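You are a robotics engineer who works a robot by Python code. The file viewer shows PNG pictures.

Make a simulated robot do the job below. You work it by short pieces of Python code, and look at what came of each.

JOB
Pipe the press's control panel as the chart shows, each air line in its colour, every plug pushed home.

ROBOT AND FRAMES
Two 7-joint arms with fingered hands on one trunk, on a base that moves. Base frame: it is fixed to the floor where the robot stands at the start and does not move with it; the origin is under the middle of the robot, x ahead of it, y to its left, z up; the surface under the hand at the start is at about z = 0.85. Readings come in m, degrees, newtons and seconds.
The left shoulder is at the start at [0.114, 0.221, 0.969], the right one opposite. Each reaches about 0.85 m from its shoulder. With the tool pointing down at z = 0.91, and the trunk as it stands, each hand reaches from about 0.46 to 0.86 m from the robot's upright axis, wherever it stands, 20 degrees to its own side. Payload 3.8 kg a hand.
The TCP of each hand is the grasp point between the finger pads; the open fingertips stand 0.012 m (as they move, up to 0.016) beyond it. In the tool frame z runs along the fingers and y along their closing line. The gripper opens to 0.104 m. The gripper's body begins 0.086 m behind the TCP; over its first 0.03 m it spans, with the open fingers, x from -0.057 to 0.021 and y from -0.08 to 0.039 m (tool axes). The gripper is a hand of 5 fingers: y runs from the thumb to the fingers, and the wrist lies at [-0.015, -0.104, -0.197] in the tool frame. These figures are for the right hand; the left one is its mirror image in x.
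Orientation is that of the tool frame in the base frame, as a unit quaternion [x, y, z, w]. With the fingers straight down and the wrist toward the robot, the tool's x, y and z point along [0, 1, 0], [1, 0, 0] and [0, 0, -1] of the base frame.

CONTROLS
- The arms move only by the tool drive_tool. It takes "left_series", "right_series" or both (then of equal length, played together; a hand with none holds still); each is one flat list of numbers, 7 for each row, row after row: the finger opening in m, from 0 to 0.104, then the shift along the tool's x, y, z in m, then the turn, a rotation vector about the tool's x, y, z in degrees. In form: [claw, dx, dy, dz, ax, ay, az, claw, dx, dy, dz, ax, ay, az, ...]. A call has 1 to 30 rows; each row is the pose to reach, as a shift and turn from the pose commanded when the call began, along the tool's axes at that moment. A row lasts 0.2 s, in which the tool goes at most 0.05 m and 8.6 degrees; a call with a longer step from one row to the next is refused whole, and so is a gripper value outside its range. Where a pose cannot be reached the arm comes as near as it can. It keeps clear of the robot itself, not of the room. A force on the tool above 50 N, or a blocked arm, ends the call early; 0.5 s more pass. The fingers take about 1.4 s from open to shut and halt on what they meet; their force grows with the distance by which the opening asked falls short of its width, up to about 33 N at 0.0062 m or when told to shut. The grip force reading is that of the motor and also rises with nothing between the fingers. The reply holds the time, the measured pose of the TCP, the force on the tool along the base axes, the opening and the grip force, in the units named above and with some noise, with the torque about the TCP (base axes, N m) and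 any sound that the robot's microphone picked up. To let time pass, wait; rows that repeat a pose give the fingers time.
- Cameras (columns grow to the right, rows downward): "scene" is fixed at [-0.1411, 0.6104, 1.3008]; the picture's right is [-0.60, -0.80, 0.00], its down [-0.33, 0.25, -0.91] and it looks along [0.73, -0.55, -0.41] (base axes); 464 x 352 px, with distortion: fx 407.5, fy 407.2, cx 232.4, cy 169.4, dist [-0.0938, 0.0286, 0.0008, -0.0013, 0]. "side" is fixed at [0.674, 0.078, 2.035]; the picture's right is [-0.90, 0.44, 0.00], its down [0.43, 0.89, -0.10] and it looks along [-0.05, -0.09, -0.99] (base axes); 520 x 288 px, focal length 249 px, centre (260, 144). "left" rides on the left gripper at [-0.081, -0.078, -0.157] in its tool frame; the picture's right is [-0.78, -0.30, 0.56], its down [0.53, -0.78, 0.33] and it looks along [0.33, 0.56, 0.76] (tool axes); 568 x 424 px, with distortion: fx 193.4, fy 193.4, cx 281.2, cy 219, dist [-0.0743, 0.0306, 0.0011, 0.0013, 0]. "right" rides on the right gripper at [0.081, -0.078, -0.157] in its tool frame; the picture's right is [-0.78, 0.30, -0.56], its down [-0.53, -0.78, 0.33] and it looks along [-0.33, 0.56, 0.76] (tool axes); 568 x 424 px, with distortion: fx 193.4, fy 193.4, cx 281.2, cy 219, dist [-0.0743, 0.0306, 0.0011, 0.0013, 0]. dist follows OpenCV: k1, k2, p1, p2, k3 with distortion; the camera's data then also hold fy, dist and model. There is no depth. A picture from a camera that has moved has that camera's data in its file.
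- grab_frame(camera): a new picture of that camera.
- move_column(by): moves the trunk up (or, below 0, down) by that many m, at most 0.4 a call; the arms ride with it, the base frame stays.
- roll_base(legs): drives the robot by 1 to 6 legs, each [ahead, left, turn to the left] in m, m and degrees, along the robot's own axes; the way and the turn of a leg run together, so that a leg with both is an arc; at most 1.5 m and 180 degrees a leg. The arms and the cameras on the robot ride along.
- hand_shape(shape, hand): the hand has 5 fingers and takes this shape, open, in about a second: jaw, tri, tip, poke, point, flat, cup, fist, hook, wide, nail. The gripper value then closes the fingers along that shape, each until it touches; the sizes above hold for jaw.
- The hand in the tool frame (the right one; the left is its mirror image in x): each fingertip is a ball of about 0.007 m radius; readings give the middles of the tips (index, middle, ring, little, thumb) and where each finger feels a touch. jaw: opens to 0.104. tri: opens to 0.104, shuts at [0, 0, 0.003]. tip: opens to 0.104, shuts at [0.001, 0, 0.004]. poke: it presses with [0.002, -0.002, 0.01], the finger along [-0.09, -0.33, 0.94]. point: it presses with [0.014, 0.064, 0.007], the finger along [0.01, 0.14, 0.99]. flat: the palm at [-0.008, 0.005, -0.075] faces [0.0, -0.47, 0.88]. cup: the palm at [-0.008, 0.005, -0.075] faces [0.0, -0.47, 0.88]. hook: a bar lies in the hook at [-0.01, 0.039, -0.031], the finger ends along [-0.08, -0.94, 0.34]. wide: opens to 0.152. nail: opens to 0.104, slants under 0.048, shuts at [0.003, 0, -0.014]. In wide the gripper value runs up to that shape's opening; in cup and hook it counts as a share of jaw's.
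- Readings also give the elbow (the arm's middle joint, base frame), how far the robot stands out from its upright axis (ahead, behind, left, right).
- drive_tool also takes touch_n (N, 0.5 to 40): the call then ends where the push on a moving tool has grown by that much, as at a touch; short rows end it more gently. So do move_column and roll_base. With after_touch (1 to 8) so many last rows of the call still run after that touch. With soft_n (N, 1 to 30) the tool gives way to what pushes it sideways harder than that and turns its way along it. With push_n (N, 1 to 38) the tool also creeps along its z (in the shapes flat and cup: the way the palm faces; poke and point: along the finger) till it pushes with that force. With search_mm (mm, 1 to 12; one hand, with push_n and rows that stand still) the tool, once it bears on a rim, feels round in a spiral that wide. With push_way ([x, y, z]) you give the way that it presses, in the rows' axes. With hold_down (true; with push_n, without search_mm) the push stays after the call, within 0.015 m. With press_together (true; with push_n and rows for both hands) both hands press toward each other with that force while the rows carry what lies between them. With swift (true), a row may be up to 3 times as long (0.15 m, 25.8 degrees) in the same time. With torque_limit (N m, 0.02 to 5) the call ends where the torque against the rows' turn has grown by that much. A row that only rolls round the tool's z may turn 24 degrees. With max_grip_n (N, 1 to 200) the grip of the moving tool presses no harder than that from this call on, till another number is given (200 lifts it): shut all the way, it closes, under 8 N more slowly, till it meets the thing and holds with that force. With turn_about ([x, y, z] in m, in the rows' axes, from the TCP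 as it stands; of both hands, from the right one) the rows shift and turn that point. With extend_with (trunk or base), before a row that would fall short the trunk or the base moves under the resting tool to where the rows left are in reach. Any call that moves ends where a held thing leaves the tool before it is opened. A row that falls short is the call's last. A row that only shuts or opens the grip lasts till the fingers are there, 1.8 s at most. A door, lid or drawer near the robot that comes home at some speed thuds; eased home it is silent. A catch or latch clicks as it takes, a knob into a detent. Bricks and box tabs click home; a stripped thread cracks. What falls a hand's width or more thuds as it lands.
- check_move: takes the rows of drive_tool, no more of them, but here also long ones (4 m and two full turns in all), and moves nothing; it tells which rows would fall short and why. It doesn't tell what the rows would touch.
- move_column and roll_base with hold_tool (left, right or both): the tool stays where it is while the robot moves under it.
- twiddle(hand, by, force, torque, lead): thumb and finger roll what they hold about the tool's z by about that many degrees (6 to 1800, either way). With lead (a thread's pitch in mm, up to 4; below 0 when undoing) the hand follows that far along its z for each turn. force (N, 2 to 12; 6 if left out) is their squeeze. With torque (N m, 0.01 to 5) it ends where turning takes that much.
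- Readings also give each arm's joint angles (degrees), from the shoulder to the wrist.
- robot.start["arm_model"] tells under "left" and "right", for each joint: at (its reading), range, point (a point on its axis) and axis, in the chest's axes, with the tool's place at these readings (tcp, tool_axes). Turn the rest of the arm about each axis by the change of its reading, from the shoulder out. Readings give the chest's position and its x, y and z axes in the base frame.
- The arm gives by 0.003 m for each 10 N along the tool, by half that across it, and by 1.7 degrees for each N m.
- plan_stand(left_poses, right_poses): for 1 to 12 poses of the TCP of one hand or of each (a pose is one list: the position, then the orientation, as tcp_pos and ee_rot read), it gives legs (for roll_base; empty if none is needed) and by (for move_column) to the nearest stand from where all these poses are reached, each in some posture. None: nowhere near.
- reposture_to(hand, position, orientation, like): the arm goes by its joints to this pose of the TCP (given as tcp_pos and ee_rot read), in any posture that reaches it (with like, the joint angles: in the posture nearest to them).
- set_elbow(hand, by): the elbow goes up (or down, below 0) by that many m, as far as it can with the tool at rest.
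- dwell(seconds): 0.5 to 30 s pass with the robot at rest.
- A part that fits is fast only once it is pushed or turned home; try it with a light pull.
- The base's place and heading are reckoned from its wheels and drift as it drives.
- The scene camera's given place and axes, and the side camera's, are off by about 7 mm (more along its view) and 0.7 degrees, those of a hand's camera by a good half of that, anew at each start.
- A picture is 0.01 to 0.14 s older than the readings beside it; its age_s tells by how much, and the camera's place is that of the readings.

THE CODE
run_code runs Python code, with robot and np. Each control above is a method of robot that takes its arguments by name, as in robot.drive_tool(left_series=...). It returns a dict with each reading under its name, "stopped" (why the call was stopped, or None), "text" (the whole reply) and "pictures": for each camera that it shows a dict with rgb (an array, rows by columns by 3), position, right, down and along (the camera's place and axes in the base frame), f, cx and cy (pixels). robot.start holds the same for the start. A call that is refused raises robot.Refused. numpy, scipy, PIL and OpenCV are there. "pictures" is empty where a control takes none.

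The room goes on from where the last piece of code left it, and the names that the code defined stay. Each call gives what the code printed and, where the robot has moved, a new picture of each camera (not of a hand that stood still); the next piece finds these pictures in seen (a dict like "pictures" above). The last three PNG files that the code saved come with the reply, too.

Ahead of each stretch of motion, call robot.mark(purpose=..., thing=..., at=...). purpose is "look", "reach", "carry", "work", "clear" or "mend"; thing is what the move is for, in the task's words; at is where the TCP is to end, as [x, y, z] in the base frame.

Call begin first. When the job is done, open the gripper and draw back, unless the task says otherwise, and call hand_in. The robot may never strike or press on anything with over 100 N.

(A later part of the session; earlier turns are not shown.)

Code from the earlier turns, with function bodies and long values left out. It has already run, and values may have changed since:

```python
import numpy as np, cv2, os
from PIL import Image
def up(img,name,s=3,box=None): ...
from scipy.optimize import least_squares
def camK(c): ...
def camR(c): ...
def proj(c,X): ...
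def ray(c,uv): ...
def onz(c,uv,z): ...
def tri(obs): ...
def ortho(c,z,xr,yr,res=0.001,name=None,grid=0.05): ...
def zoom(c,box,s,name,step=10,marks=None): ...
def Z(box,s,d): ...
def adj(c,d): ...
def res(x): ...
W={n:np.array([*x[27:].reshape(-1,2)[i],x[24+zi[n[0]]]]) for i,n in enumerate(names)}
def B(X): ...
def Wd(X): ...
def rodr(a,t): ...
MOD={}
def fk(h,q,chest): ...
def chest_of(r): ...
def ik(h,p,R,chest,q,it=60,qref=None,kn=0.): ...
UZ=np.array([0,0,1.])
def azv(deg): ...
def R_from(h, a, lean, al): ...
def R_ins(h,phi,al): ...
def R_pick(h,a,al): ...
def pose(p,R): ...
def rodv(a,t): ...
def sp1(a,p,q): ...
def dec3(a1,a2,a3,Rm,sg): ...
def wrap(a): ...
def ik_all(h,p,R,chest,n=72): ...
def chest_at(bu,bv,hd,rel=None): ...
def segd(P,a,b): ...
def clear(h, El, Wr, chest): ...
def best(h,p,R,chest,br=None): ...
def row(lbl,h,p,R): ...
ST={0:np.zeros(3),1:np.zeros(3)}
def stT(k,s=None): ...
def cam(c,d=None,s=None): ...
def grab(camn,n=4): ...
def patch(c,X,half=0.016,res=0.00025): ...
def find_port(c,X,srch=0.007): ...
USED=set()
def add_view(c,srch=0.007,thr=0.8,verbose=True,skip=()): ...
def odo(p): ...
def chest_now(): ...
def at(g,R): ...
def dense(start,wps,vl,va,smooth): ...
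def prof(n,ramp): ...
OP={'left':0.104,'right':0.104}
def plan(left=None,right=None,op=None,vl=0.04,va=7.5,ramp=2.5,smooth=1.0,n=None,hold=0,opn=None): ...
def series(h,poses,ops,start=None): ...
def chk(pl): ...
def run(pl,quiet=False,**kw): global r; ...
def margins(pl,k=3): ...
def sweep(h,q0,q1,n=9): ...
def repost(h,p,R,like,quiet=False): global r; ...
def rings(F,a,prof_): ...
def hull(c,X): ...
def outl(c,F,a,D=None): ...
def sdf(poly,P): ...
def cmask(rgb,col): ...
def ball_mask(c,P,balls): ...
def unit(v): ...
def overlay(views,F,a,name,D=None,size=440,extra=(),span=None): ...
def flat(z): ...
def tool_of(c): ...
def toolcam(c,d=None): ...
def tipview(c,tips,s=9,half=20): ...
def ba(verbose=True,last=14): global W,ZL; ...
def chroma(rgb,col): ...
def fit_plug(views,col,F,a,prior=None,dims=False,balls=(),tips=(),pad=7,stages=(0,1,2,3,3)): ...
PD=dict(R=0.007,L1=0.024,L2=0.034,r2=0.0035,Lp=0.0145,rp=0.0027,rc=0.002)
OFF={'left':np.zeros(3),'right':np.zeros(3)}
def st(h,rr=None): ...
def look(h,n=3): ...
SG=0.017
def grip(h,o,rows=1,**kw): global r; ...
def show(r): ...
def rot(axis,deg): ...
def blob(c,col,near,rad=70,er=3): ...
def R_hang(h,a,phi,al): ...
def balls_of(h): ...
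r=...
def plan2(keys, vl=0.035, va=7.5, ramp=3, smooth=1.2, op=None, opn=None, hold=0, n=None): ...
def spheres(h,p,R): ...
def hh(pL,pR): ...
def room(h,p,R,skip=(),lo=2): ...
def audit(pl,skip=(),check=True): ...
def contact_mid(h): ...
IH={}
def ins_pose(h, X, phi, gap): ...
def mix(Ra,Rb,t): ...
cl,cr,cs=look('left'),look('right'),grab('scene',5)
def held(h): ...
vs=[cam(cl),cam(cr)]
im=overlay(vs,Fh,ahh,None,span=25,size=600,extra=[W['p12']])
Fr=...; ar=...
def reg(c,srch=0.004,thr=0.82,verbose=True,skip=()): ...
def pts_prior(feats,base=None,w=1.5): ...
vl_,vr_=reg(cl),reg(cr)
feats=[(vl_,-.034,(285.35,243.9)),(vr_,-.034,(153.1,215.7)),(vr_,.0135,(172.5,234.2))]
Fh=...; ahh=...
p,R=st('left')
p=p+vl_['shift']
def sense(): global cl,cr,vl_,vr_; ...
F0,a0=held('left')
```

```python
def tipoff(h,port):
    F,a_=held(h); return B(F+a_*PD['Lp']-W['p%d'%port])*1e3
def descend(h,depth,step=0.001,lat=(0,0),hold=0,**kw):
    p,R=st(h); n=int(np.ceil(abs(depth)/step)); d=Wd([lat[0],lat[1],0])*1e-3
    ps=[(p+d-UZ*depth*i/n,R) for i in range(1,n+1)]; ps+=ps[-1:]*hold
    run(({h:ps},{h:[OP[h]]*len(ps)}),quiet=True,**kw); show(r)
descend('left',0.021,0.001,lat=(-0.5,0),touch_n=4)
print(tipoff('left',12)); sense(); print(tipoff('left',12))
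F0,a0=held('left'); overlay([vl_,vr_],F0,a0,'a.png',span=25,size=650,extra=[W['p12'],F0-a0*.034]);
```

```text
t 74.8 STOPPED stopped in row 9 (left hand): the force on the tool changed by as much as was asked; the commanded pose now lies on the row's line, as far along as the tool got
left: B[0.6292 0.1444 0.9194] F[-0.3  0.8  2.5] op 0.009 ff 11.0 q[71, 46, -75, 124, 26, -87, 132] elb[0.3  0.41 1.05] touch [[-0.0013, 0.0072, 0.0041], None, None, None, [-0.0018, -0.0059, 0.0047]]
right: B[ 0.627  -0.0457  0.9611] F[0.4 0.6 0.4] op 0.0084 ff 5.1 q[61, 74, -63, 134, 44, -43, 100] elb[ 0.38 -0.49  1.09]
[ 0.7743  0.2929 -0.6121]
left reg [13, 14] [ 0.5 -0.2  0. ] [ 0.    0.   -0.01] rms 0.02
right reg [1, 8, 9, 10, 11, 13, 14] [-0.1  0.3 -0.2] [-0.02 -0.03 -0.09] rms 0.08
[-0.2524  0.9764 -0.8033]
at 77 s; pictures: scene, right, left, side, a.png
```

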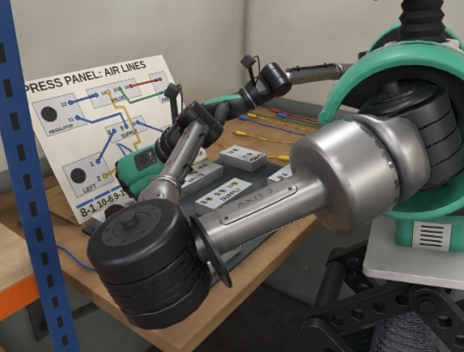

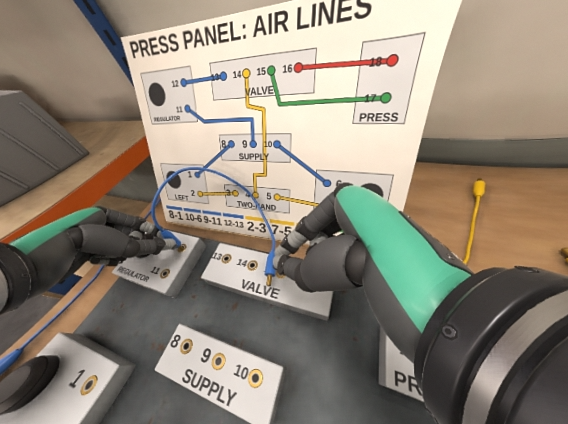

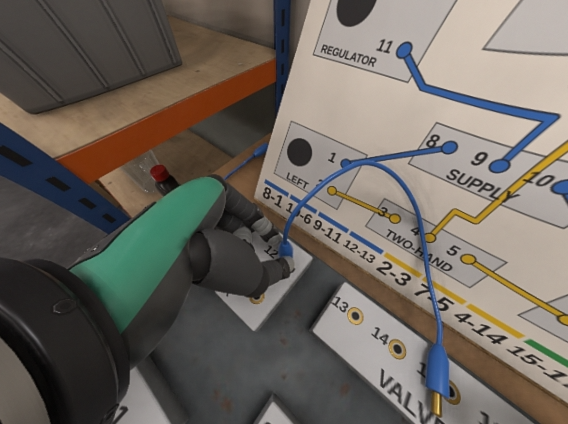

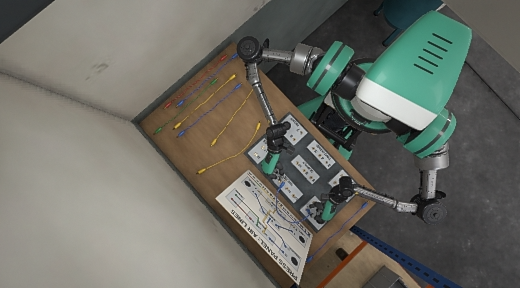

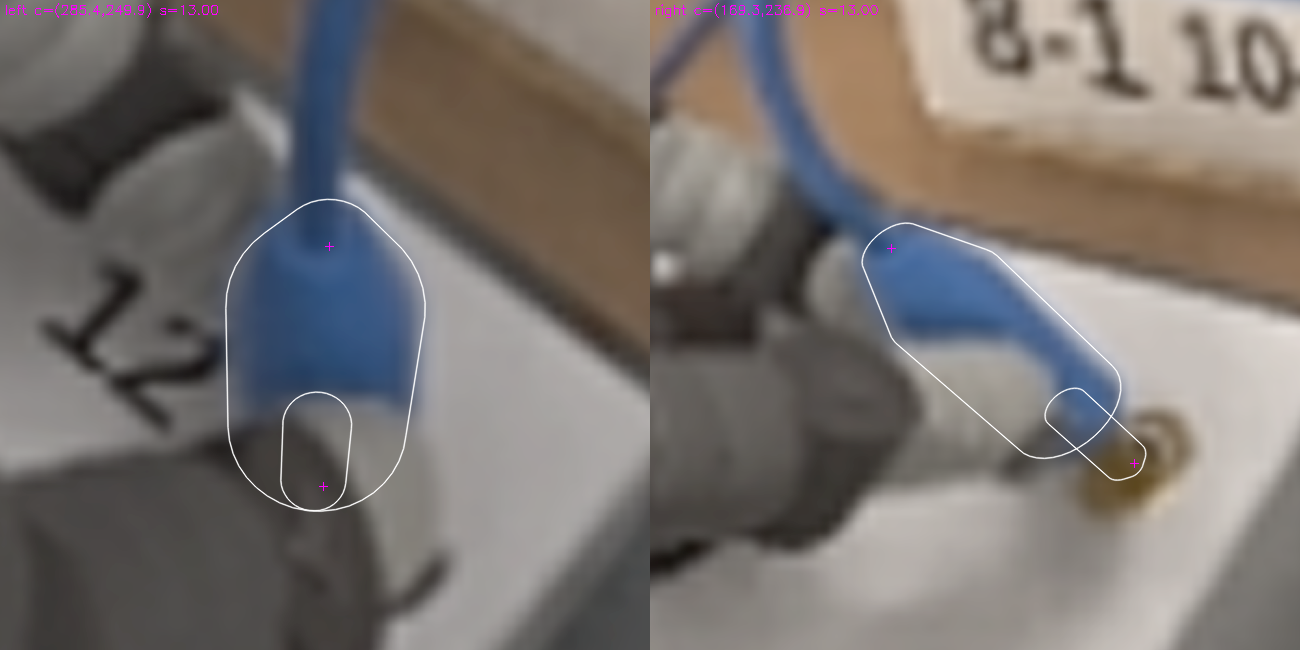

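```python
def search(h,push=8,mm=3,**kw):
    global r
    p,R=st(h); r=robot.drive_tool(**{h+'_series':[OP[h],0,0,0,0,0,0]*2},push_n=push,search_mm=mm,push_way=[float(x) for x in R.T@(-UZ)],**kw); show(r)
search('left',9,3)
print(tipoff('left',12)); sense(); print(tipoff('left',12))
F0,a0=held('left'); overlay([vl_,vr_],F0,a0,'a.png',span=25,size=650,extra=[W['p12'],F0-a0*.034]);
```

```text
t 80.0 STOPPED stopped in row 2 (left hand): the held thing left the tool; the commanded pose is now the measured one
left: B[0.6288 0.146  0.9122] F[-1.1 -0.8 -0.3] op 0.0 ff 3.7 q[70, 46, -75, 124, 26, -87, 132] elb[0.3  0.41 1.05]
right: B[ 0.6271 -0.0457  0.9616] F[ 1.4 -0.2  0.4] op 0.0 ff 10.8 q[61, 74, -63, 134, 44, -43, 100] elb[ 0.38 -0.49  1.09]
EXTRA ['the left tool went since the first touch: [0.0008, 0.0008, -0.0052]']
[ 0.3607  1.9377 -7.8033]
left reg [11, 13, 14] [ 0.3 -0.7 -0.8] [-0.   -0.01 -0.03] rms 0.05
right reg [1, 8, 9, 10, 11, 12, 13, 14] [-0.1  0.3 -0.1] [-0.03 -0.02 -0.08] rms 0.09
[ 0.0881  1.8082 -6.8621]
at 81 s; pictures: scene, left, side, a.png
```

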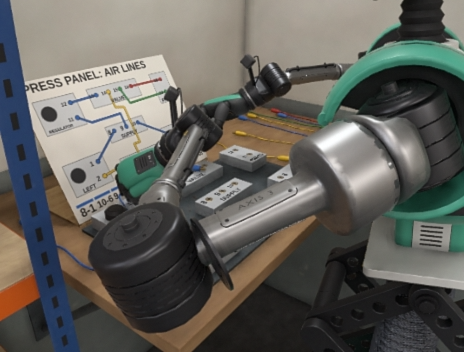

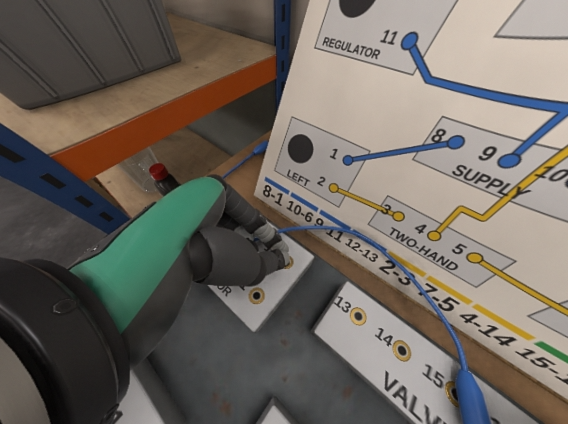

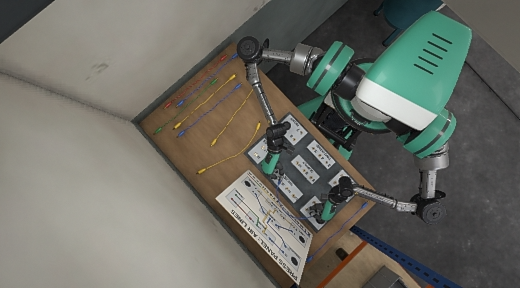

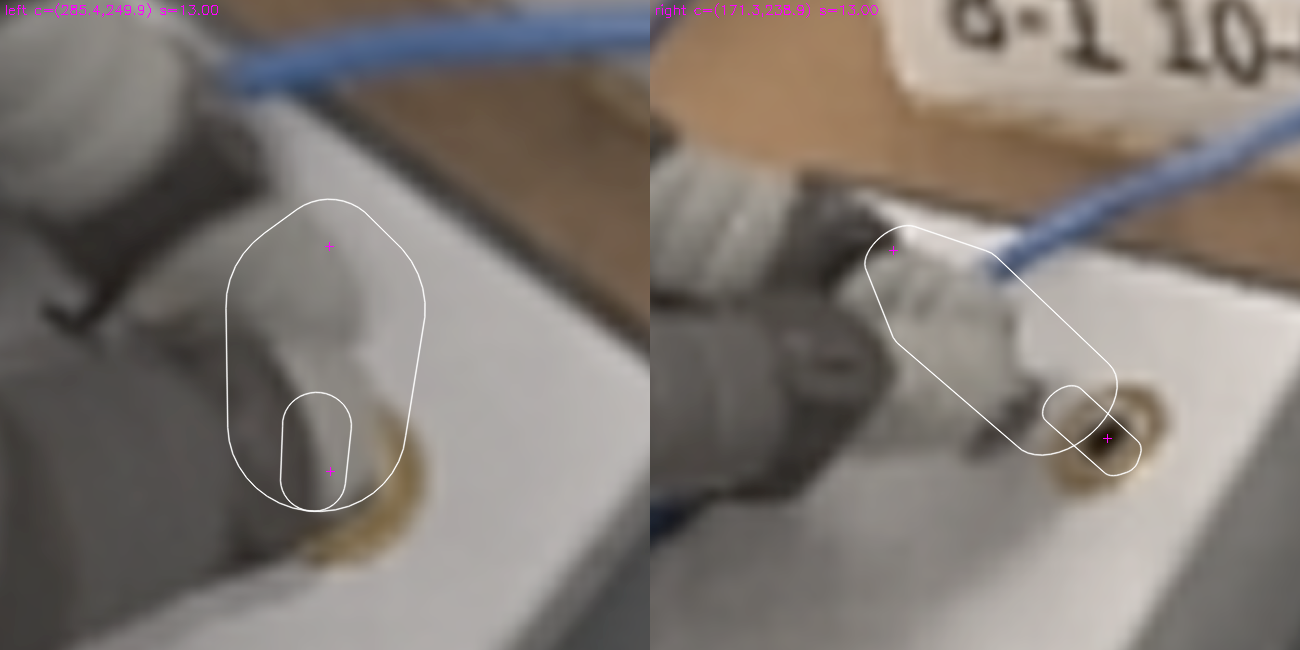

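```python
IH={}
robot.mark(purpose='mend',thing='blue air line, loose on the panel',at=odo(Wd([0.58,0.10,1.03])))
pL,RL=st('left'); pR,RR=st('right')
pl=plan(left=[(pL+UZ*.04,RL),(Wd([0.57,0.11,1.03]),R_ins('left',120,25))],right=[(pR+Wd([-.01,-.02,.03]),RR),(Wd([0.57,-0.10,1.04]),R_ins('right',-90,25))],op={'left':0.04,'right':0.04},opn=8,vl=0.025); audit(pl); run(pl,max_grip_n=11)
r=robot.hand_shape(shape='tri',hand='left'); OP['left']=.104; r=robot.hand_shape(shape='tri',hand='right'); OP['right']=.104; print(r['left_fingertips'],r['right_fingertips'])
sense(); cs=grab('scene',4); cd=grab('side',4)
up(cl['rgb'],'a.png',2); up(cr['rgb'],'b.png',2)
```

```text
left {'wall': 300, 'rack': 153, 'bench': 64, 'blocks': 30, 'chart': 78, 'knob': 13}
right {'wall': 275, 'rack': 421, 'bench': 104, 'blocks': 70, 'chart': 81, 'knob': 144}
hands [156, 167, 149, 118, 106]
left [17, 11, 10]
right [6, 0, -99]
rows 9 ['right hand would fall short: row 8, 9 (row 8: joint 4 at its end (1 is at the shoulder); short by 0.012 m and 3.0 degrees; the last pose is in reach with the trunk moved by 0.05 m; with extend_with the robot looks for a place from which the rows are in reach)']
t 82.6 
left: B[0.5778 0.1165 1.0179] F[ 0.1 -0.3  0.3] op 0.0363 ff 0.1 q[81, 49, -66, 133, 48, -90, 107] elb[0.29 0.43 1.1 ]
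right: B[ 0.583  -0.0912  1.0259] F[0.2 0.6 0.2] op 0.0361 ff 0.1 q[72, 80, -54, 144, 64, -65, 90] elb[ 0.36 -0.51  1.13]
EXTRA ['right hand out of reach, approached as far as the arm can: row 7 (row 7: joint 4 at its end (1 is at the shoulder); short by 0.006 m and 1.0 degrees)']
left miss [  7.8   6.5 -12.1] 4.82
right miss [ 13.    8.8 -14.1] 4.92
[[-0.0094, 0.0589, 0.0027], [0.0092, 0.059, 0.0041], [0.0243, -0.0061, -0.0549], [0.0365, -0.0083, -0.063], [0.0, -0.059, 0.0005]] [[0.008, 0.057, 0.003], [-0.0086, 0.0542, 0.0044], [-0.0242, -0.0077, -0.0551], [-0.0365, -0.0086, -0.0622], [0.0, -0.0594, 0.002]]
left reg [1, 8, 9, 10, 11, 12, 13, 14, 16] [ 0.3 -0.2  0.3] [ 0.01 -0.04 -0.07] rms 0.09
right reg [1, 2, 3, 4, 5, 6, 8, 9, 10, 11, 13, 14, 16, 17] [ 1.1 -0.2 -0.1] [ 0.   -0.07 -0.03] rms 0.16
at 90 s; pictures: scene, right, left, side, a.png, b.png
```

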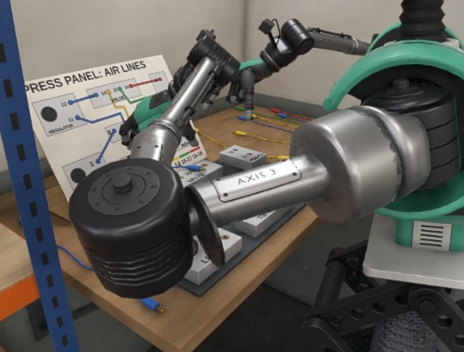

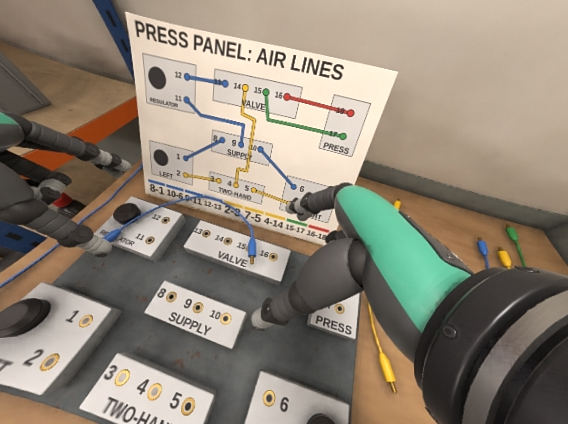

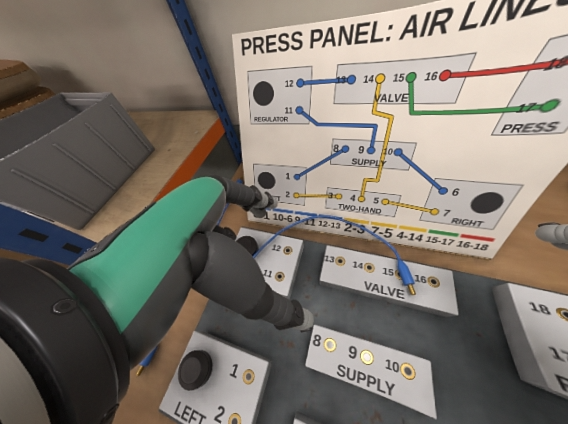

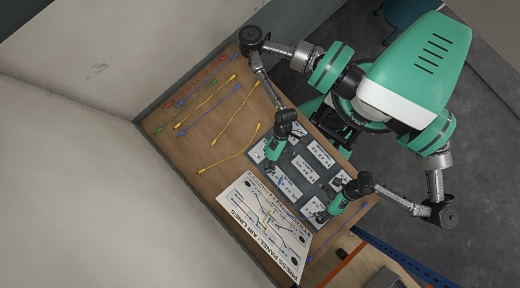

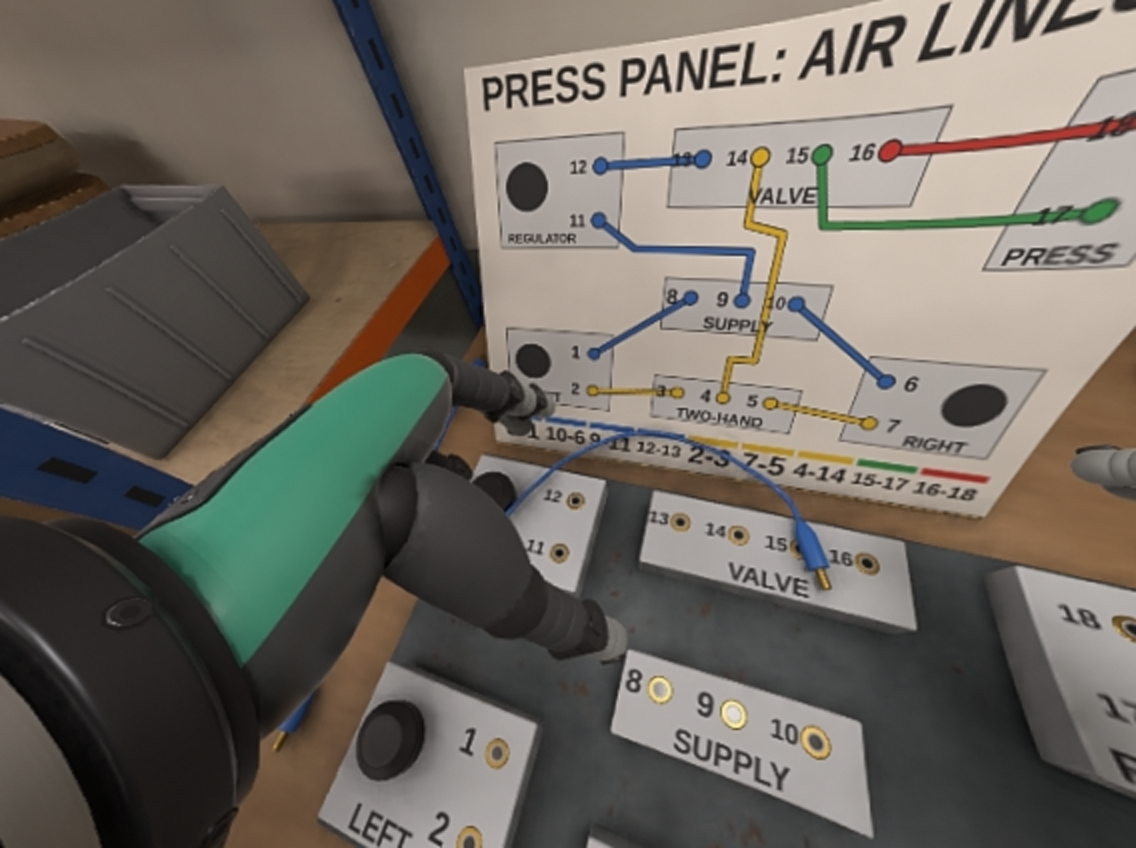

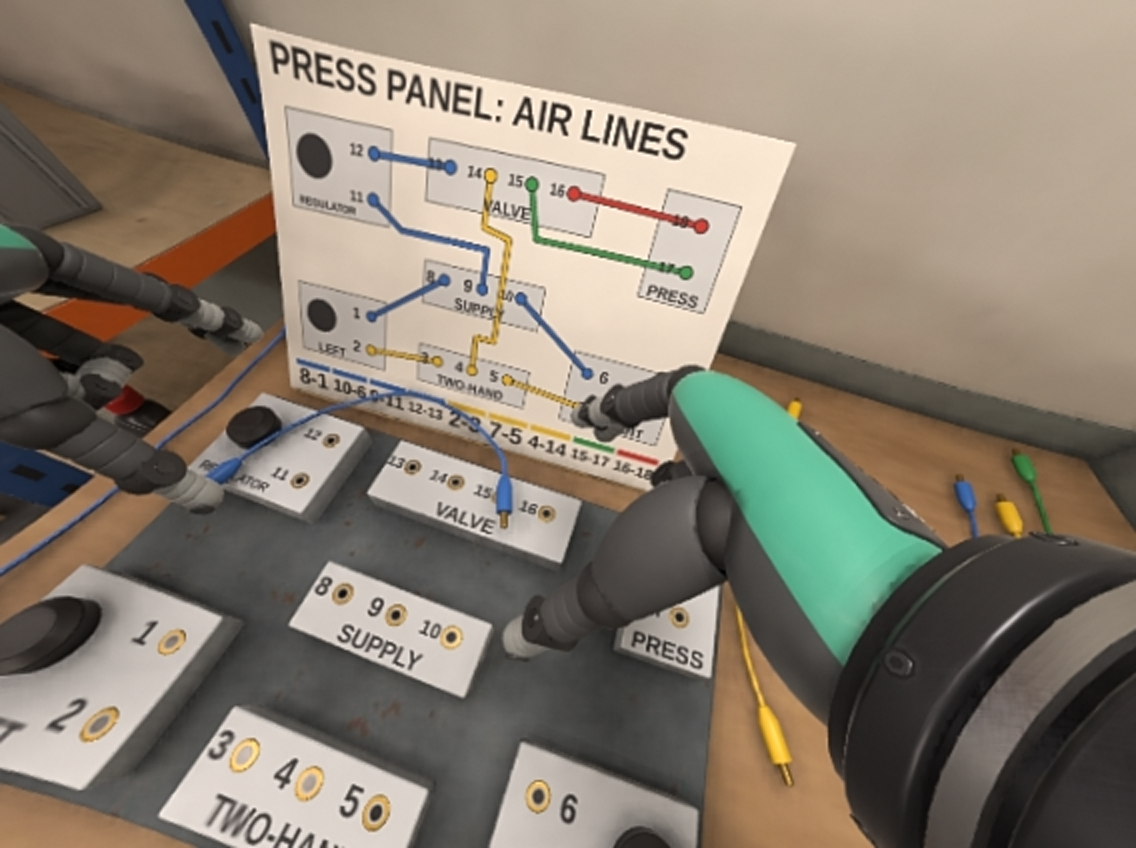

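```python
def best(h,p,R,chest,br=None,sb=None):
    Q,El,Wr=ik_all(h,p,R,chest)
    if not len(Q): return -99,None,None
    m=MOD[h]; mg=np.degrees(np.minimum(Q-m['lim'][:,0],m['lim'][:,1]-Q)).min(1)
    sc=np.minimum(mg,clear(h,El,Wr,chest)*500+5)
    if br is not None: sc=np.where(np.sign(Q[:,5])==br,sc,-98)
    if sb is not None: sc=np.where((Q[:,1]>np.pi/2)==sb,sc,-97)
    i=sc.argmax(); return sc[i],np.degrees(Q[i]).round(0),B(El[i]).round(2)
def R_down(yaz): y=azv(yaz); return np.c_[np.cross(y,-UZ),y,-UZ]
bases=[(-0.06,0,0),(-0.03,0,0),(0,0,0),(0.03,0,0),(0.06,0,0),(-0.03,-.05,0),(0,-.05,0),(0.03,-.05,0),(0,0,10),(0,0,-10)]
chs=[chest_at(*b) for b in bases]
def row(lbl,h,p,R,sb=False): print('%-18s'%lbl,*['%6d'%best(h,p,R,c,-1,sb)[0] for c in chs])
print(bases)
for n in ['Y1n','Y2n','B2n','Y3n','Gn','B3n','Rn']:
    aa=B(W['t'+n]-W['m'+n]); az=np.degrees(np.arctan2(aa[1],aa[0]))
    row(n+' y-','right',W['m'+n],R_down(az+90)); row(n+' y- br2','right',W['m'+n],R_down(az+90),True)
    if n in('Y1n','Y2n','B2n'): row(n+' y+','right',W['m'+n],R_down(az-90))
row('B4n y+','left',W['mB4n'],R_down(90)); row('B4n y-','left',W['mB4n'],R_down(-90))
for h,p,phis in [('right',13,(-90,-120)),('left',12,(90,120)),('right',14,(-90,)),('left',14,(90,130)),('left',15,(90,120)),('left',16,(90,120)),('right',17,(-90,-120)),('right',18,(-90,)),('left',11,(90,120)),('right',9,(-90,-120)),('right',8,(-90,-120)),('left',1,(60,90,120)),('left',10,(90,120)),('right',6,(-60,-90,-120)),('left',2,(60,90,120)),('right',3,(-60,-90,-120)),('left',4,(60,90,130)),('right',4,(-60,-90,-130)),('left',5,(60,90,120)),('right',7,(-60,-90,-120))]:
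    for ph in phis: row('%s p%d %d'%(h[0],p,ph),h,W['p%d'%p]+UZ*.02,R_ins(h,ph,15))
```

```text
[(-0.06, 0, 0), (-0.03, 0, 0), (0, 0, 0), (0.03, 0, 0), (0.06, 0, 0), (-0.03, -0.05, 0), (0, -0.05, 0), (0.03, -0.05, 0), (0, 0, 10), (0, 0, -10)]
Y1n y-                 24     22     21     21     19     22     20     21     18     24
Y1n y- br2            -97      2      4      8     10    -97      0      2     15    -97
Y1n y+                 32     34     37     38     41     38     41     42     39     34
Y2n y-                 23     23     20     14      9     19     17     11     14     23
Y2n y- br2             28     26     20     14      9     23     17     11     14     21
Y2n y+                 28     28     28     27     25     32     34     33     19     29
B2n y-                 29     26     24     23     22     24     23     21     19     28
B2n y- br2             14     18     24     32     32     17     22     27     38     10
B2n y+                -99     21     22     22     22     22     22     22     22     19
Y3n y-                 32     31     28     26     24     27     24     22     22     31
Y3n y- br2             17     22     29     38     36     21     28     34     40     13
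Gn y-                  30     38     36     33     33     33     31     29     34     38
Gn y- br2             -97      3     10     17     23      6     12     17     27    -97
B3n y-                 33     31     26     24     24     26     23     21     31     33
B3n y- br2             35     42     43     38     33     39     35     30     34     27
Rn y-                  39     37     38     33     29     33     30     28     35     38
Rn y- br2              19     27     38     45     45     30     39     39     44     17
B4n y+                 19     17     15     13     12     17     15     13     20     10
B4n y-                 10     10     10     10     10     10     10     10     10     10
r p13 -90              28     34     39     42     45     25     29     33     46     22
r p13 -120             20     26     30     33     34     14     19     23     40     13
l p12 90               46     46     42     38     35     46     46     44     46     39
l p12 120              46     46     46     42     35     46     46     41     46     40
r p14 -90              36     42     46     46     46     33     37     41     46     29
l p14 90               41     46     46     46     37     46     46     46     34     46
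l p14 130              30     35     37     38     35     42     40     37     23     35
l p15 90               34     39     43     46     36     46     46     46     27     46
l p15 120              26     31     35     37     38     40     43     42     19     40
l p16 90               26     32     36     39     40     40     45     46     19     46
l p16 120              16     22     27     30     32     32     36     38     10     40
r p17 -90              46     46     42     35     28     46     42     34     33     46
r p17 -120             46     45     37     30     23     46     38     31     28     46
r p18 -90              46     46     46     46     38     46     46     45     44     46
l p11 90               46     46     42     34     27     46     42     35     46     32
l p11 120              46     46     39     31     25     45     37     30     46     29
r p9 -90               46     40     33     27     21     46     39     33     24     43
r p9 -120              38     37     36     30     25     34     35     34     27     33
r p8 -90               45     45     38     32     26     39     40     39     29     36
r p8 -120              35     35     35     34     31     28     28     28     33     26
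l p1 60                35     28     22     15      9     30     23     17     30     14
l p1 90                24     18     11      5    -99     18     12      5     20      3
l p1 120               22     15      9      3    -99     14      7      1     18      1
l p10 90               46     43     37     30     24     38     32     25     39     27
l p10 120              37     37     34     33     29     37     34     28     29     32
r p6 -60               35     28     21     15      8     28     21     15     13     30
r p6 -90               24     18     11      5    -99     19     13      7      3     20
r p6 -120              22     16     10      4    -99     20     14      8      2     18
l p2 60                25     18     12      6      0     20     14      8     20      5
l p2 90                14      8      2    -99    -99      9      3    -99     10    -99
l p2 120               12      6      1    -99    -99      5    -99    -99      8    -99
r p3 -60               35     28     22     17     11     34     28     23     14     31
r p3 -90               30     24     19     14      9     31     26     22     11     27
r p3 -120              34     30     25     21     17     27     26     22     18     26
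l p4 60                30     24     17     11      5     21     15      8     26      9
l p4 90                23     17     12      6      1     13      7      2     20      4
l p4 130               28     24     19     15     10     18     12      7     25     12
r p4 -60               31     25     18     12      7     29     23     17     10     27
r p4 -90               25     19     13      8      3     25     20     15      5     21
r p4 -130              28     24     20     16     12     23     19     15     14     25
l p5 60                34     27     21     15     10     23     17     11     29     12
l p5 90                28     22     17     12      7     17     11      6     25      9
l p5 120               33     28     23     18     14     20     15     10     29     15
r p7 -60               25     18     12      6      0     18     12      6      4     20
r p7 -90               15      8      2    -99    -99     10      4    -99    -99     10
r p7 -120              13      7      2    -99    -99     11      6      1    -99      9
at 90 s; pictures: none, as the robot has not moved
```

```python
add_view(cl,0.004,verbose=False); add_view(cr,0.004,verbose=False)
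robot.mark(purpose='reach',thing='blue air line on the panel',at=odo(st('right')[0]))
r=robot.roll_base(legs=[[-0.185,0.038,-12.4]],hold_tool='both'); STAND=2; ST[2]=ST[1].copy(); OFF={'left':np.zeros(3),'right':np.zeros(3)}; show(r); print(r['robot x, y, heading'],r['chest position'],r['stands out'])
cl,cr=look('left'),look('right'); add_view(cl,0.012); add_view(cr,0.012); ba()
sense(); cd=grab('side',4)
X=onz(vl_,(406,272),0.893)[0]; a0=unit(azv(-155))
print(proj(vl_,Wd([.628,-.035,.893])),proj(vr_,Wd([.628,-.035,.893])))
Fp,ap=fit_plug([vl_,vr_],'B',Wd([.618,-.04,.893]),a0,pad=10); print(B(Fp),B(ap)); overlay([vl_,vr_,cam(cd)],Fp,ap,'a.png');
```

```text
t 95.1 
left: B[0.5817 0.1218 1.0163] F[ 0.1 -0.3  0.6] op 0.0975 ff 0.0 q[84, 44, -67, 100, 46, -80, 96] elb[0.22 0.38 1.11]
right: B[ 0.5843 -0.0872  1.0267] F[-0.4  0.   0.2] op 0.1028 ff 0.0 q[81, 39, -60, 90, 67, -64, 56] elb[ 0.24 -0.4   1.09]
[-0.0383, -0.0353, 17.7] [-0.0302, -0.0301, 1.1545] [0.709, 0.36, 0.48, 0.462]
left  1:(2.5,1.2|0.98) 8:(2.4,1.3|0.99) 9:(2.3,1.3|0.98) 10:(2.3,1.1|0.98) 11:(2.1,1.0|0.94) 12:(1.9,1.2|0.91) 13:(2.2,1.0|0.95) 14:(2.2,1.2|0.96) 16:(2.2,1.2|0.95)
right  1:(3.5,-0.7|0.97) 2:(4.1,-1.4|0.96) 3:(3.8,-0.6|0.97) 4:(3.8,-0.6|0.97) 5:(3.8,-0.9|0.96) 6:(3.8,-0.8|0.98) 8:(3.4,-0.5|0.95) 9:(3.7,-0.6|0.96) 10:(3.5,-0.6|0.97) 11:(3.3,-0.3|0.85) 13:(3.6,-0.6|0.85) 14:(3.6,-0.4|0.83) 16:(3.7,-0.4|0.89) 17:(3.9,-0.4|0.93)
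z [0.8861 0.855  0.8585 0.885 ] stand [-2.1912 -0.83  ] -0.04
left [ 4.5  2.4 11.3] [-0.16 -0.3   0.08]
right [-1.5  0.3  2.4] [-0.12 -0.31 -0.28]
[('s', 54, 0.16, (0.0, -0.0, -0.0)), ('l', 48, 0.16, (-0.2, 0.6, 0.3)), ('r', 33, 0.19, (0.1, -0.7, -0.0)), ('l', 9, 0.09, (-0.0, 0.6, 0.3)), ('r', 6, 0.1, (-0.6, -0.8, -0.9)), ('l', 12, 0.09, (0.3, 0.2, -0.0)), ('r', 17, 0.24, (-0.4, -0.4, -0.3)), ('r', 7, 0.18, (-0.5, 0.7, 0.2)), ('l', 4, 0.05, (1.1, -0.3, 0.1)), ('r', 8, 0.11, (-0.4, -0.2, -0.2)), ('l', 9, 0.08, (0.2, 0.1, 0.2)), ('r', 14, 0.06, (0.8, 0.1, -0.2)), ('l', 9, 0.07, (0.7, -0.4, 0.1)), ('r', 14, 0.06, (-0.8, 0.4, 0.2))]
tips [array([-0.4,  0.7]), array([0.5, 1.3]), array([-0.4, -0.8]), array([1.3, 0. ])]
left reg [1, 8, 9, 10, 11, 12, 13, 14, 16] [ 0.5 -0.6  0.1] [ 0.01 -0.01 -0.03] rms 0.05
right reg [1, 2, 3, 4, 5, 6, 8, 9, 10, 11, 13, 16, 17] [-0.4  0.5  0.1] [-0.03 -0.02  0.02] rms 0.06
[[408.9628 278.5392]] [[254.045  251.1743]]
[ 0.623  -0.0381  0.8928] [-0.9332 -0.3593  0.006 ]
at 103 s; pictures: scene, right, left, side, a.png
```

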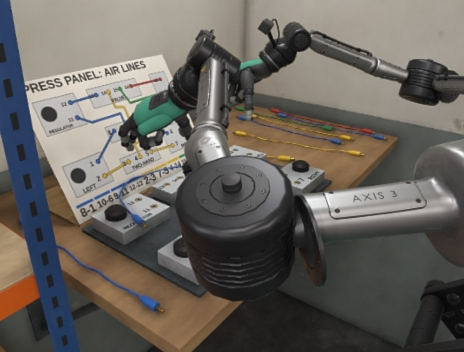

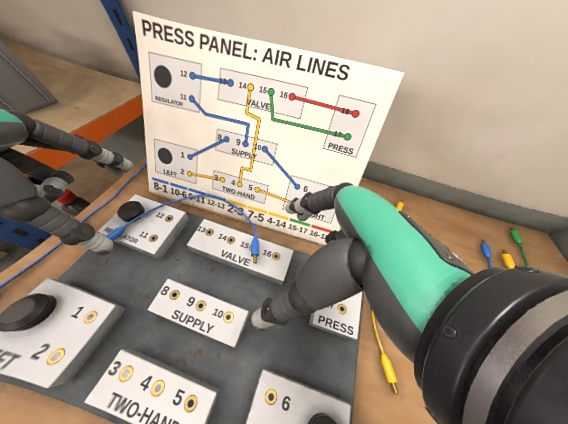

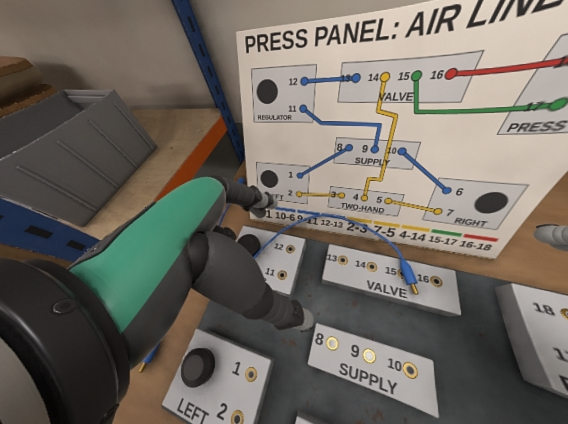

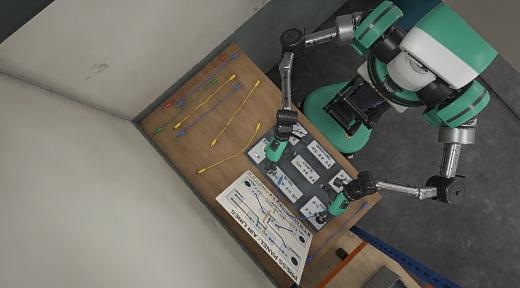

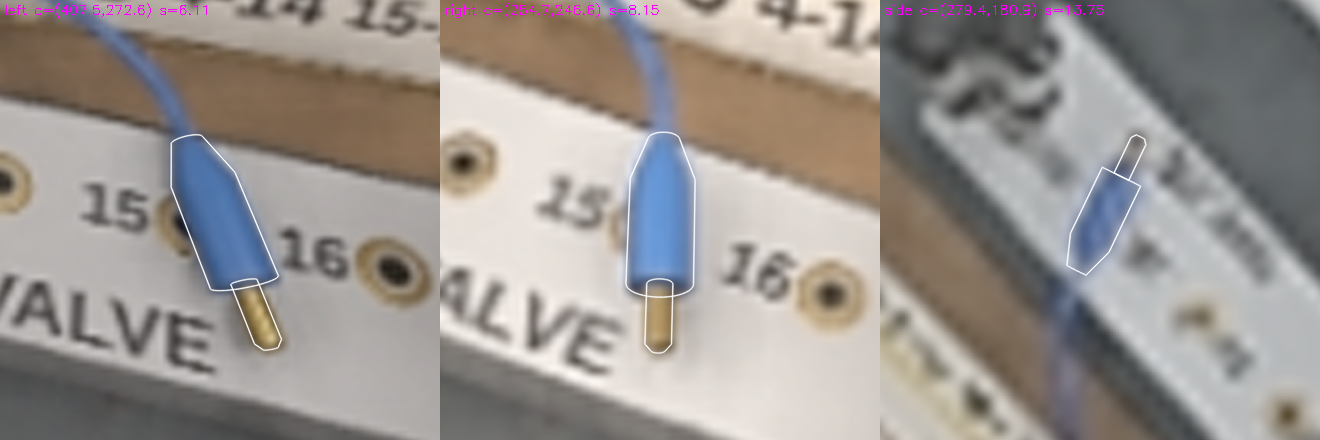

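```python
ch=chest_now(); print(B(ch[0])); gp=Fp-ap*.014
G=np.array([0,-0.0005,0.0038])
for h,yaz in [('left',-69),('left',-62),('left',-55),('right',-69),('right',-55)]:
    for tilt in (0,6,10):
        Rf=R_down(yaz); Rf=rot(Rf[:,1],tilt)@Rf
        print(h,yaz,tilt,B(Rf[:,2]).round(2),best(h,*at(gp,Rf),ch,-1,False),{k:int(v*1e3) for k,v in room(h,*at(gp,Rf)).items()})
```

```text
[-0.0401 -0.0195  1.1545]
left -69 0 [ 0.  0. -1.] (-99, None, None) {'wall': 247, 'rack': 262, 'bench': 46, 'blocks': 11, 'chart': 44, 'knob': 169}
left -69 6 [ 0.1   0.04 -0.99] (np.float64(25.818712096435792), array([ 93.,   3., -92.,  31., 113., -55., -52.]), array([0.29, 0.19, 1.12])) {'wall': 255, 'rack': 265, 'bench': 46, 'blocks': 11, 'chart': 50, 'knob': 174}
left -69 10 [ 0.16  0.06 -0.98] (np.float64(30.30728198823184), array([ 92.,   7., -90.,  41., 105., -51., -46.]), array([0.29, 0.21, 1.12])) {'wall': 260, 'rack': 268, 'bench': 46, 'blocks': 11, 'chart': 54, 'knob': 177}
left -62 0 [ 0.  0. -1.] (np.float64(20.010810999644267), array([ 87.,  -3., -60.,  22.,  84., -63., -47.]), array([0.29, 0.16, 1.11])) {'wall': 247, 'rack': 263, 'bench': 46, 'blocks': 11, 'chart': 43, 'knob': 170}
left -62 6 [ 0.09  0.05 -0.99] (np.float64(29.497842601257396), array([ 92.,   6., -89.,  39., 103., -51., -38.]), array([0.29, 0.21, 1.12])) {'wall': 255, 'rack': 269, 'bench': 46, 'blocks': 11, 'chart': 49, 'knob': 177}
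left -62 10 [ 0.15  0.08 -0.98] (np.float64(32.26591704821181), array([ 93.,   9., -91.,  46.,  98., -48., -33.]), array([0.29, 0.22, 1.12])) {'wall': 259, 'rack': 273, 'bench': 46, 'blocks': 11, 'chart': 53, 'knob': 181}
left -55 0 [ 0.  0. -1.] (np.float64(27.666895810875523), array([ 92.,   5., -88.,  35., 104., -53., -32.]), array([0.29, 0.2 , 1.12])) {'wall': 248, 'rack': 265, 'bench': 46, 'blocks': 11, 'chart': 43, 'knob': 172}
left -55 6 [ 0.09  0.06 -0.99] (np.float64(31.594952780672223), array([ 93.,   9., -91.,  45.,  97., -49., -25.]), array([0.29, 0.22, 1.12])) {'wall': 255, 'rack': 274, 'bench': 46, 'blocks': 11, 'chart': 49, 'knob': 181}
left -55 10 [ 0.14  0.1  -0.98] (np.float64(33.30543233076407), array([ 91.,  10., -88.,  50.,  87., -48., -20.]), array([0.29, 0.23, 1.12])) {'wall': 259, 'rack': 281, 'bench': 46, 'blocks': 11, 'chart': 53, 'knob': 186}
right -69 0 [ 0.  0. -1.] (-99, None, None) {'wall': 236, 'rack': 267, 'bench': 46, 'blocks': 11, 'chart': 62, 'knob': 178}
right -69 6 [ 0.1   0.04 -0.99] (-99, None, None) {'wall': 253, 'rack': 271, 'bench': 46, 'blocks': 11, 'chart': 63, 'knob': 174}
right -69 10 [ 0.16  0.06 -0.98] (-99, None, None) {'wall': 265, 'rack': 275, 'bench': 46, 'blocks': 11, 'chart': 64, 'knob': 169}
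right -55 0 [ 0.  0. -1.] (-99, None, None) {'wall': 264, 'rack': 279, 'bench': 46, 'blocks': 11, 'chart': 58, 'knob': 171}
right -55 6 [ 0.09  0.06 -0.99] (np.float64(13.23245878632993), array([ 92., -10., -90.,  31.,  49., -85., 101.]), array([ 0.28, -0.16,  1.12])) {'wall': 278, 'rack': 288, 'bench': 46, 'blocks': 11, 'chart': 59, 'knob': 177}
right -55 10 [ 0.14  0.1  -0.98] (np.float64(19.337054561032115), array([ 91.,  -4., -90.,  42.,  47., -85., 108.]), array([ 0.29, -0.19,  1.12])) {'wall': 281, 'rack': 292, 'bench': 46, 'blocks': 11, 'chart': 60, 'knob': 170}
at 103 s; pictures: none, as the robot has not moved
```

```python
def ok(pl):
    poses=pl[0]; N=len(next(iter(poses.values()))); k=max(1,int(np.ceil(N/30)))
    t=robot.check_move(**{h+'_series':series(h,poses[h][::-1][::k][::-1],pl[1][h][::-1][::k][::-1]) for h in poses})['text']
    good='every row is in reach' in t
    if not good: print('CHECK',[l for l in t.split('\n') if 'fingertips' not in l])
    return good
def go(pl,minroom=0.004,skip=(),**kw):
    poses=pl[0]; N=len(next(iter(poses.values()))); good=True
    for h in poses:
        rs=[room(h,*x,skip) for x in poses[h]]; m={k:min(x[k] for x in rs) for k in rs[0]}
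        lo={k:int(v*1e3) for k,v in m.items() if v<.03}
        if lo: print(h,'room',lo)
        if min(m.values())<minroom: good=False
    L=poses.get('left',[st('left')]*N); Rr=poses.get('right',[st('right')]*N); d=min(hh(a_,b_) for a_,b_ in zip(L,Rr))
    if d<.04: print('hands',int(d*1e3))
    if d<.012: good=False
    if not(ok(pl) and good): raise RuntimeError('not run')
    return run(pl,**kw)
Rf=R_down(-64); Rf=rot(Rf[:,1],4)@Rf
waitR=at(Wd([0.50,-0.20,1.05]),R_ins('right',-90,20))
go(plan(left=[at(gp+UZ*.07+Wd([-.02,.03,0]),mix(st('left')[1],Rf,.85)),at(gp+UZ*.012,Rf)],right=[waitR],op={'left':0.034,'right':0.04},opn=6),max_grip_n=6)
sense(); Fp2,ap2=fit_plug([vl_],'B',Fp,ap,balls=balls_of('left'),prior=flat(Fp[2]),stages=(1,2,3,3)); p,R=st('left'); print(B(Fp2),B(ap2),R.T@(Fp2-ap2*.014-p),r['left_fingertips'])
overlay([vl_,vr_],Fp2,ap2,'a.png',span=40,size=600,extra=[p+R@G]);
```

```text
left room {'blocks': 23}
t 109.0 
left: B[ 0.6367 -0.0336  0.9087] F[-0.2 -1.1 -0.2] op 0.0345 ff 0.1 q[87, 2, -67, 32, 87, -61, -44] elb[0.29 0.19 1.11]
right: B[ 0.5005 -0.2017  1.053 ] F[ 0.3 -0.1  0.2] op 0.0403 ff 0.0 q[80, 60, -54, 110, 73, -73, 52] elb[ 0.17 -0.48  1.12]
left miss [0.7 0.  0.2] 0.45
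right miss [ 0.  -0.4 -0.5] 0.15
left reg [9, 10, 13, 14, 16, 17, 18] [ 0.6 -0.2  0.1] [ 0.02 -0.   -0.  ] rms 0.13
right reg [1, 3, 4, 5, 6, 7, 8, 9, 10] [ 0.9 -0.6  0.3] [ 0.06 -0.04 -0.11] rms 0.06
[ 0.6232 -0.0381  0.8927] [-0.9327 -0.3605  0.0002] [-0.0026 -0.0012  0.0158] [[-0.009, 0.0237, 0.0042], [0.0093, 0.0233, 0.0042], [0.0243, -0.0075, -0.0554], [0.0365, -0.0083, -0.063], [-0.0004, -0.0255, 0.003]]
at 109 s; pictures: scene, right, left, side, a.png
```

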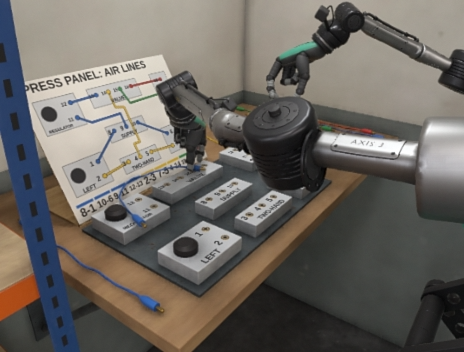

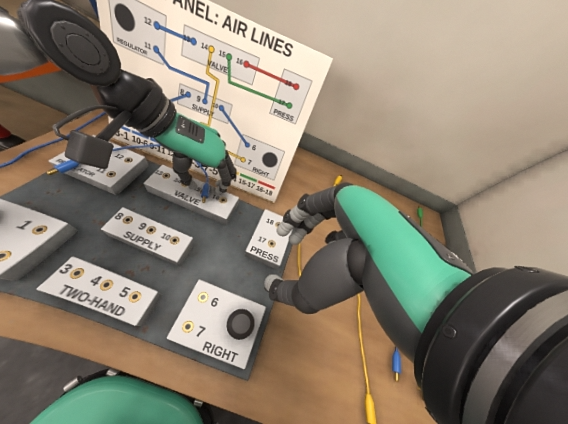

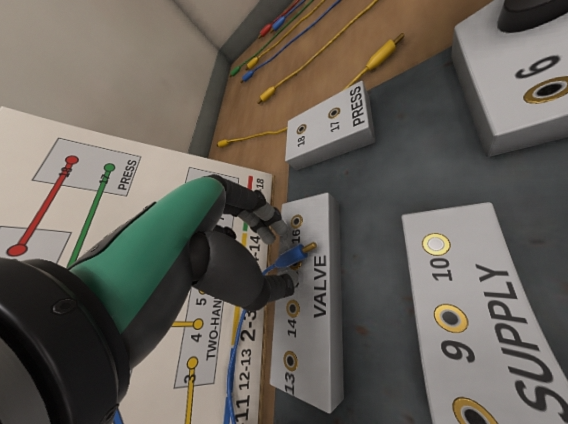

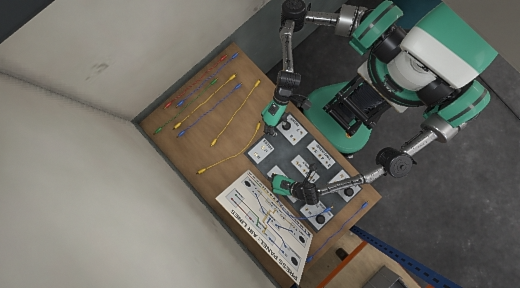

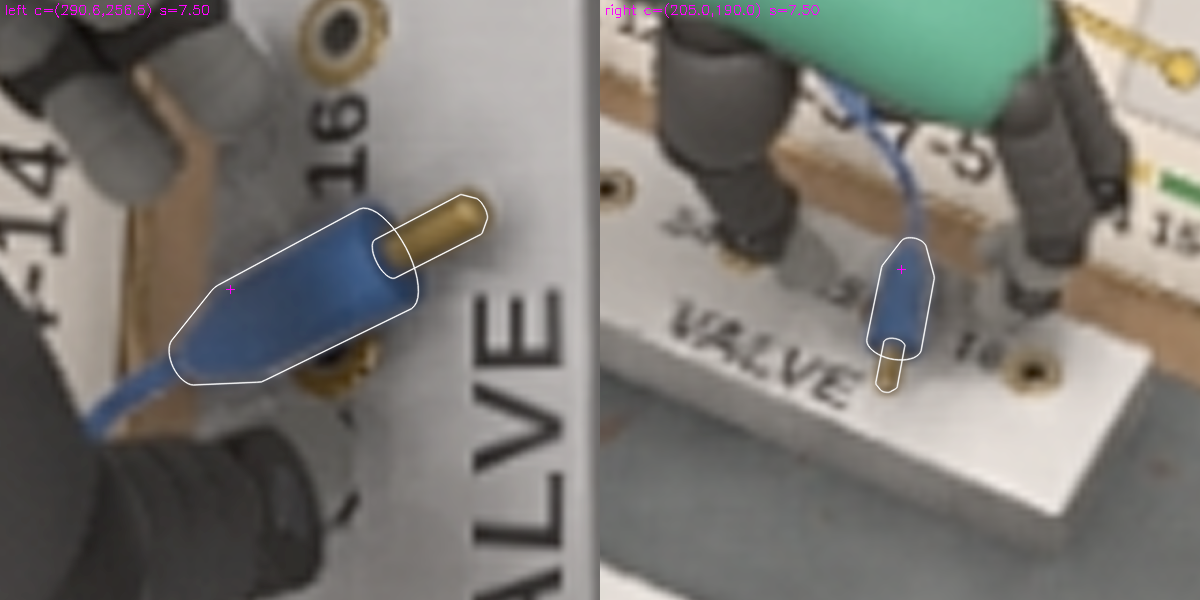

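```python
def tch(h):
    t=r.get(h+'_touch'); return None if t is None else [None if x is None else (np.array(x)*1e3).round(1).tolist() for x in t]
def show(r):
    s=[]
    for h in ('left','right'):
        s.append(f"{h}: B{B(st(h,r)[0]).round(4)} F{B(r[h+'_force']).round(1)} op {r[h+'_opening']} ff {r[h+'_finger_force']} q{[round(x) for x in r[h+'_joint angles']]} elb{B(r[h+'_elbow']).round(2)}"+(f" touch {tch(h)}" if h+'_touch' in r else ''))
    print('t',r['t'],'STOPPED '+r['stopped'][:90] if r['stopped'] else ''); print('\n'.join(s))
    std=('t:','left_','right_','trunk travel','robot x','stands out','chest ','stopped in','left joints allow','right joints allow')
    ex=[l for l in r['text'].split('\n') if not l.startswith(std)]
    if ex: print('EXTRA',ex)
def grip(h,o,rows=1,**kw):
    global r
    r=robot.drive_tool(**{h+'_series':[o,0,0,0,0,0,0]*rows},**kw); OP[h]=o; show(r); print('tips',[(np.array(r[h+'_fingertips'][i])*1e3).round(1).tolist() for i in (0,1,4)])
def touch_down(h,g,R,n=7):
    p,_=st(h); tg=at(g+UZ*.004,R)[0]
    ps=[(p+(tg-p)*.55,R),(tg,R)]+[(tg-UZ*.001*i,R) for i in range(1,n+1)]
    run(({h:ps},{h:[OP[h]]*len(ps)}),quiet=True,touch_n=2.5); p,R=st(h); print('touch' if r['stopped'] else 'NO TOUCH','pinch-g',(B(p+R@G-g)*1e3).round(1),B(r[h+'_force']))
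gp=Fp2-ap2*.013
touch_down('left',gp,Rf)
grip('left',0.0,rows=5,max_grip_n=5)
```

```text
touch pinch-g [ 1.6 -0.6  2.6] [0.3756 0.1974 1.4   ]
t 113.1 
left: B[ 0.634  -0.0349  0.8999] F[-0.8 -0.9  2.6] op 0.0074 ff 4.8 q[86, 2, -67, 33, 86, -60, -44] elb[0.29 0.19 1.1 ] touch [[-8.6, 3.7, 4.8], [8.6, 4.2, 5.5], None, None, [-0.6, -8.5, 4.2]]
right: B[ 0.501  -0.2002  1.0544] F[ 0.2 -0.1 -0.3] op 0.0403 ff 0.1 q[80, 60, -54, 110, 73, -73, 52] elb[ 0.17 -0.48  1.12]
tips [[-9.4, 9.4, 4.3], [8.8, 9.4, 4.8], [-0.1, -14.8, 2.2]]
at 113 s; pictures: scene, left, side
```

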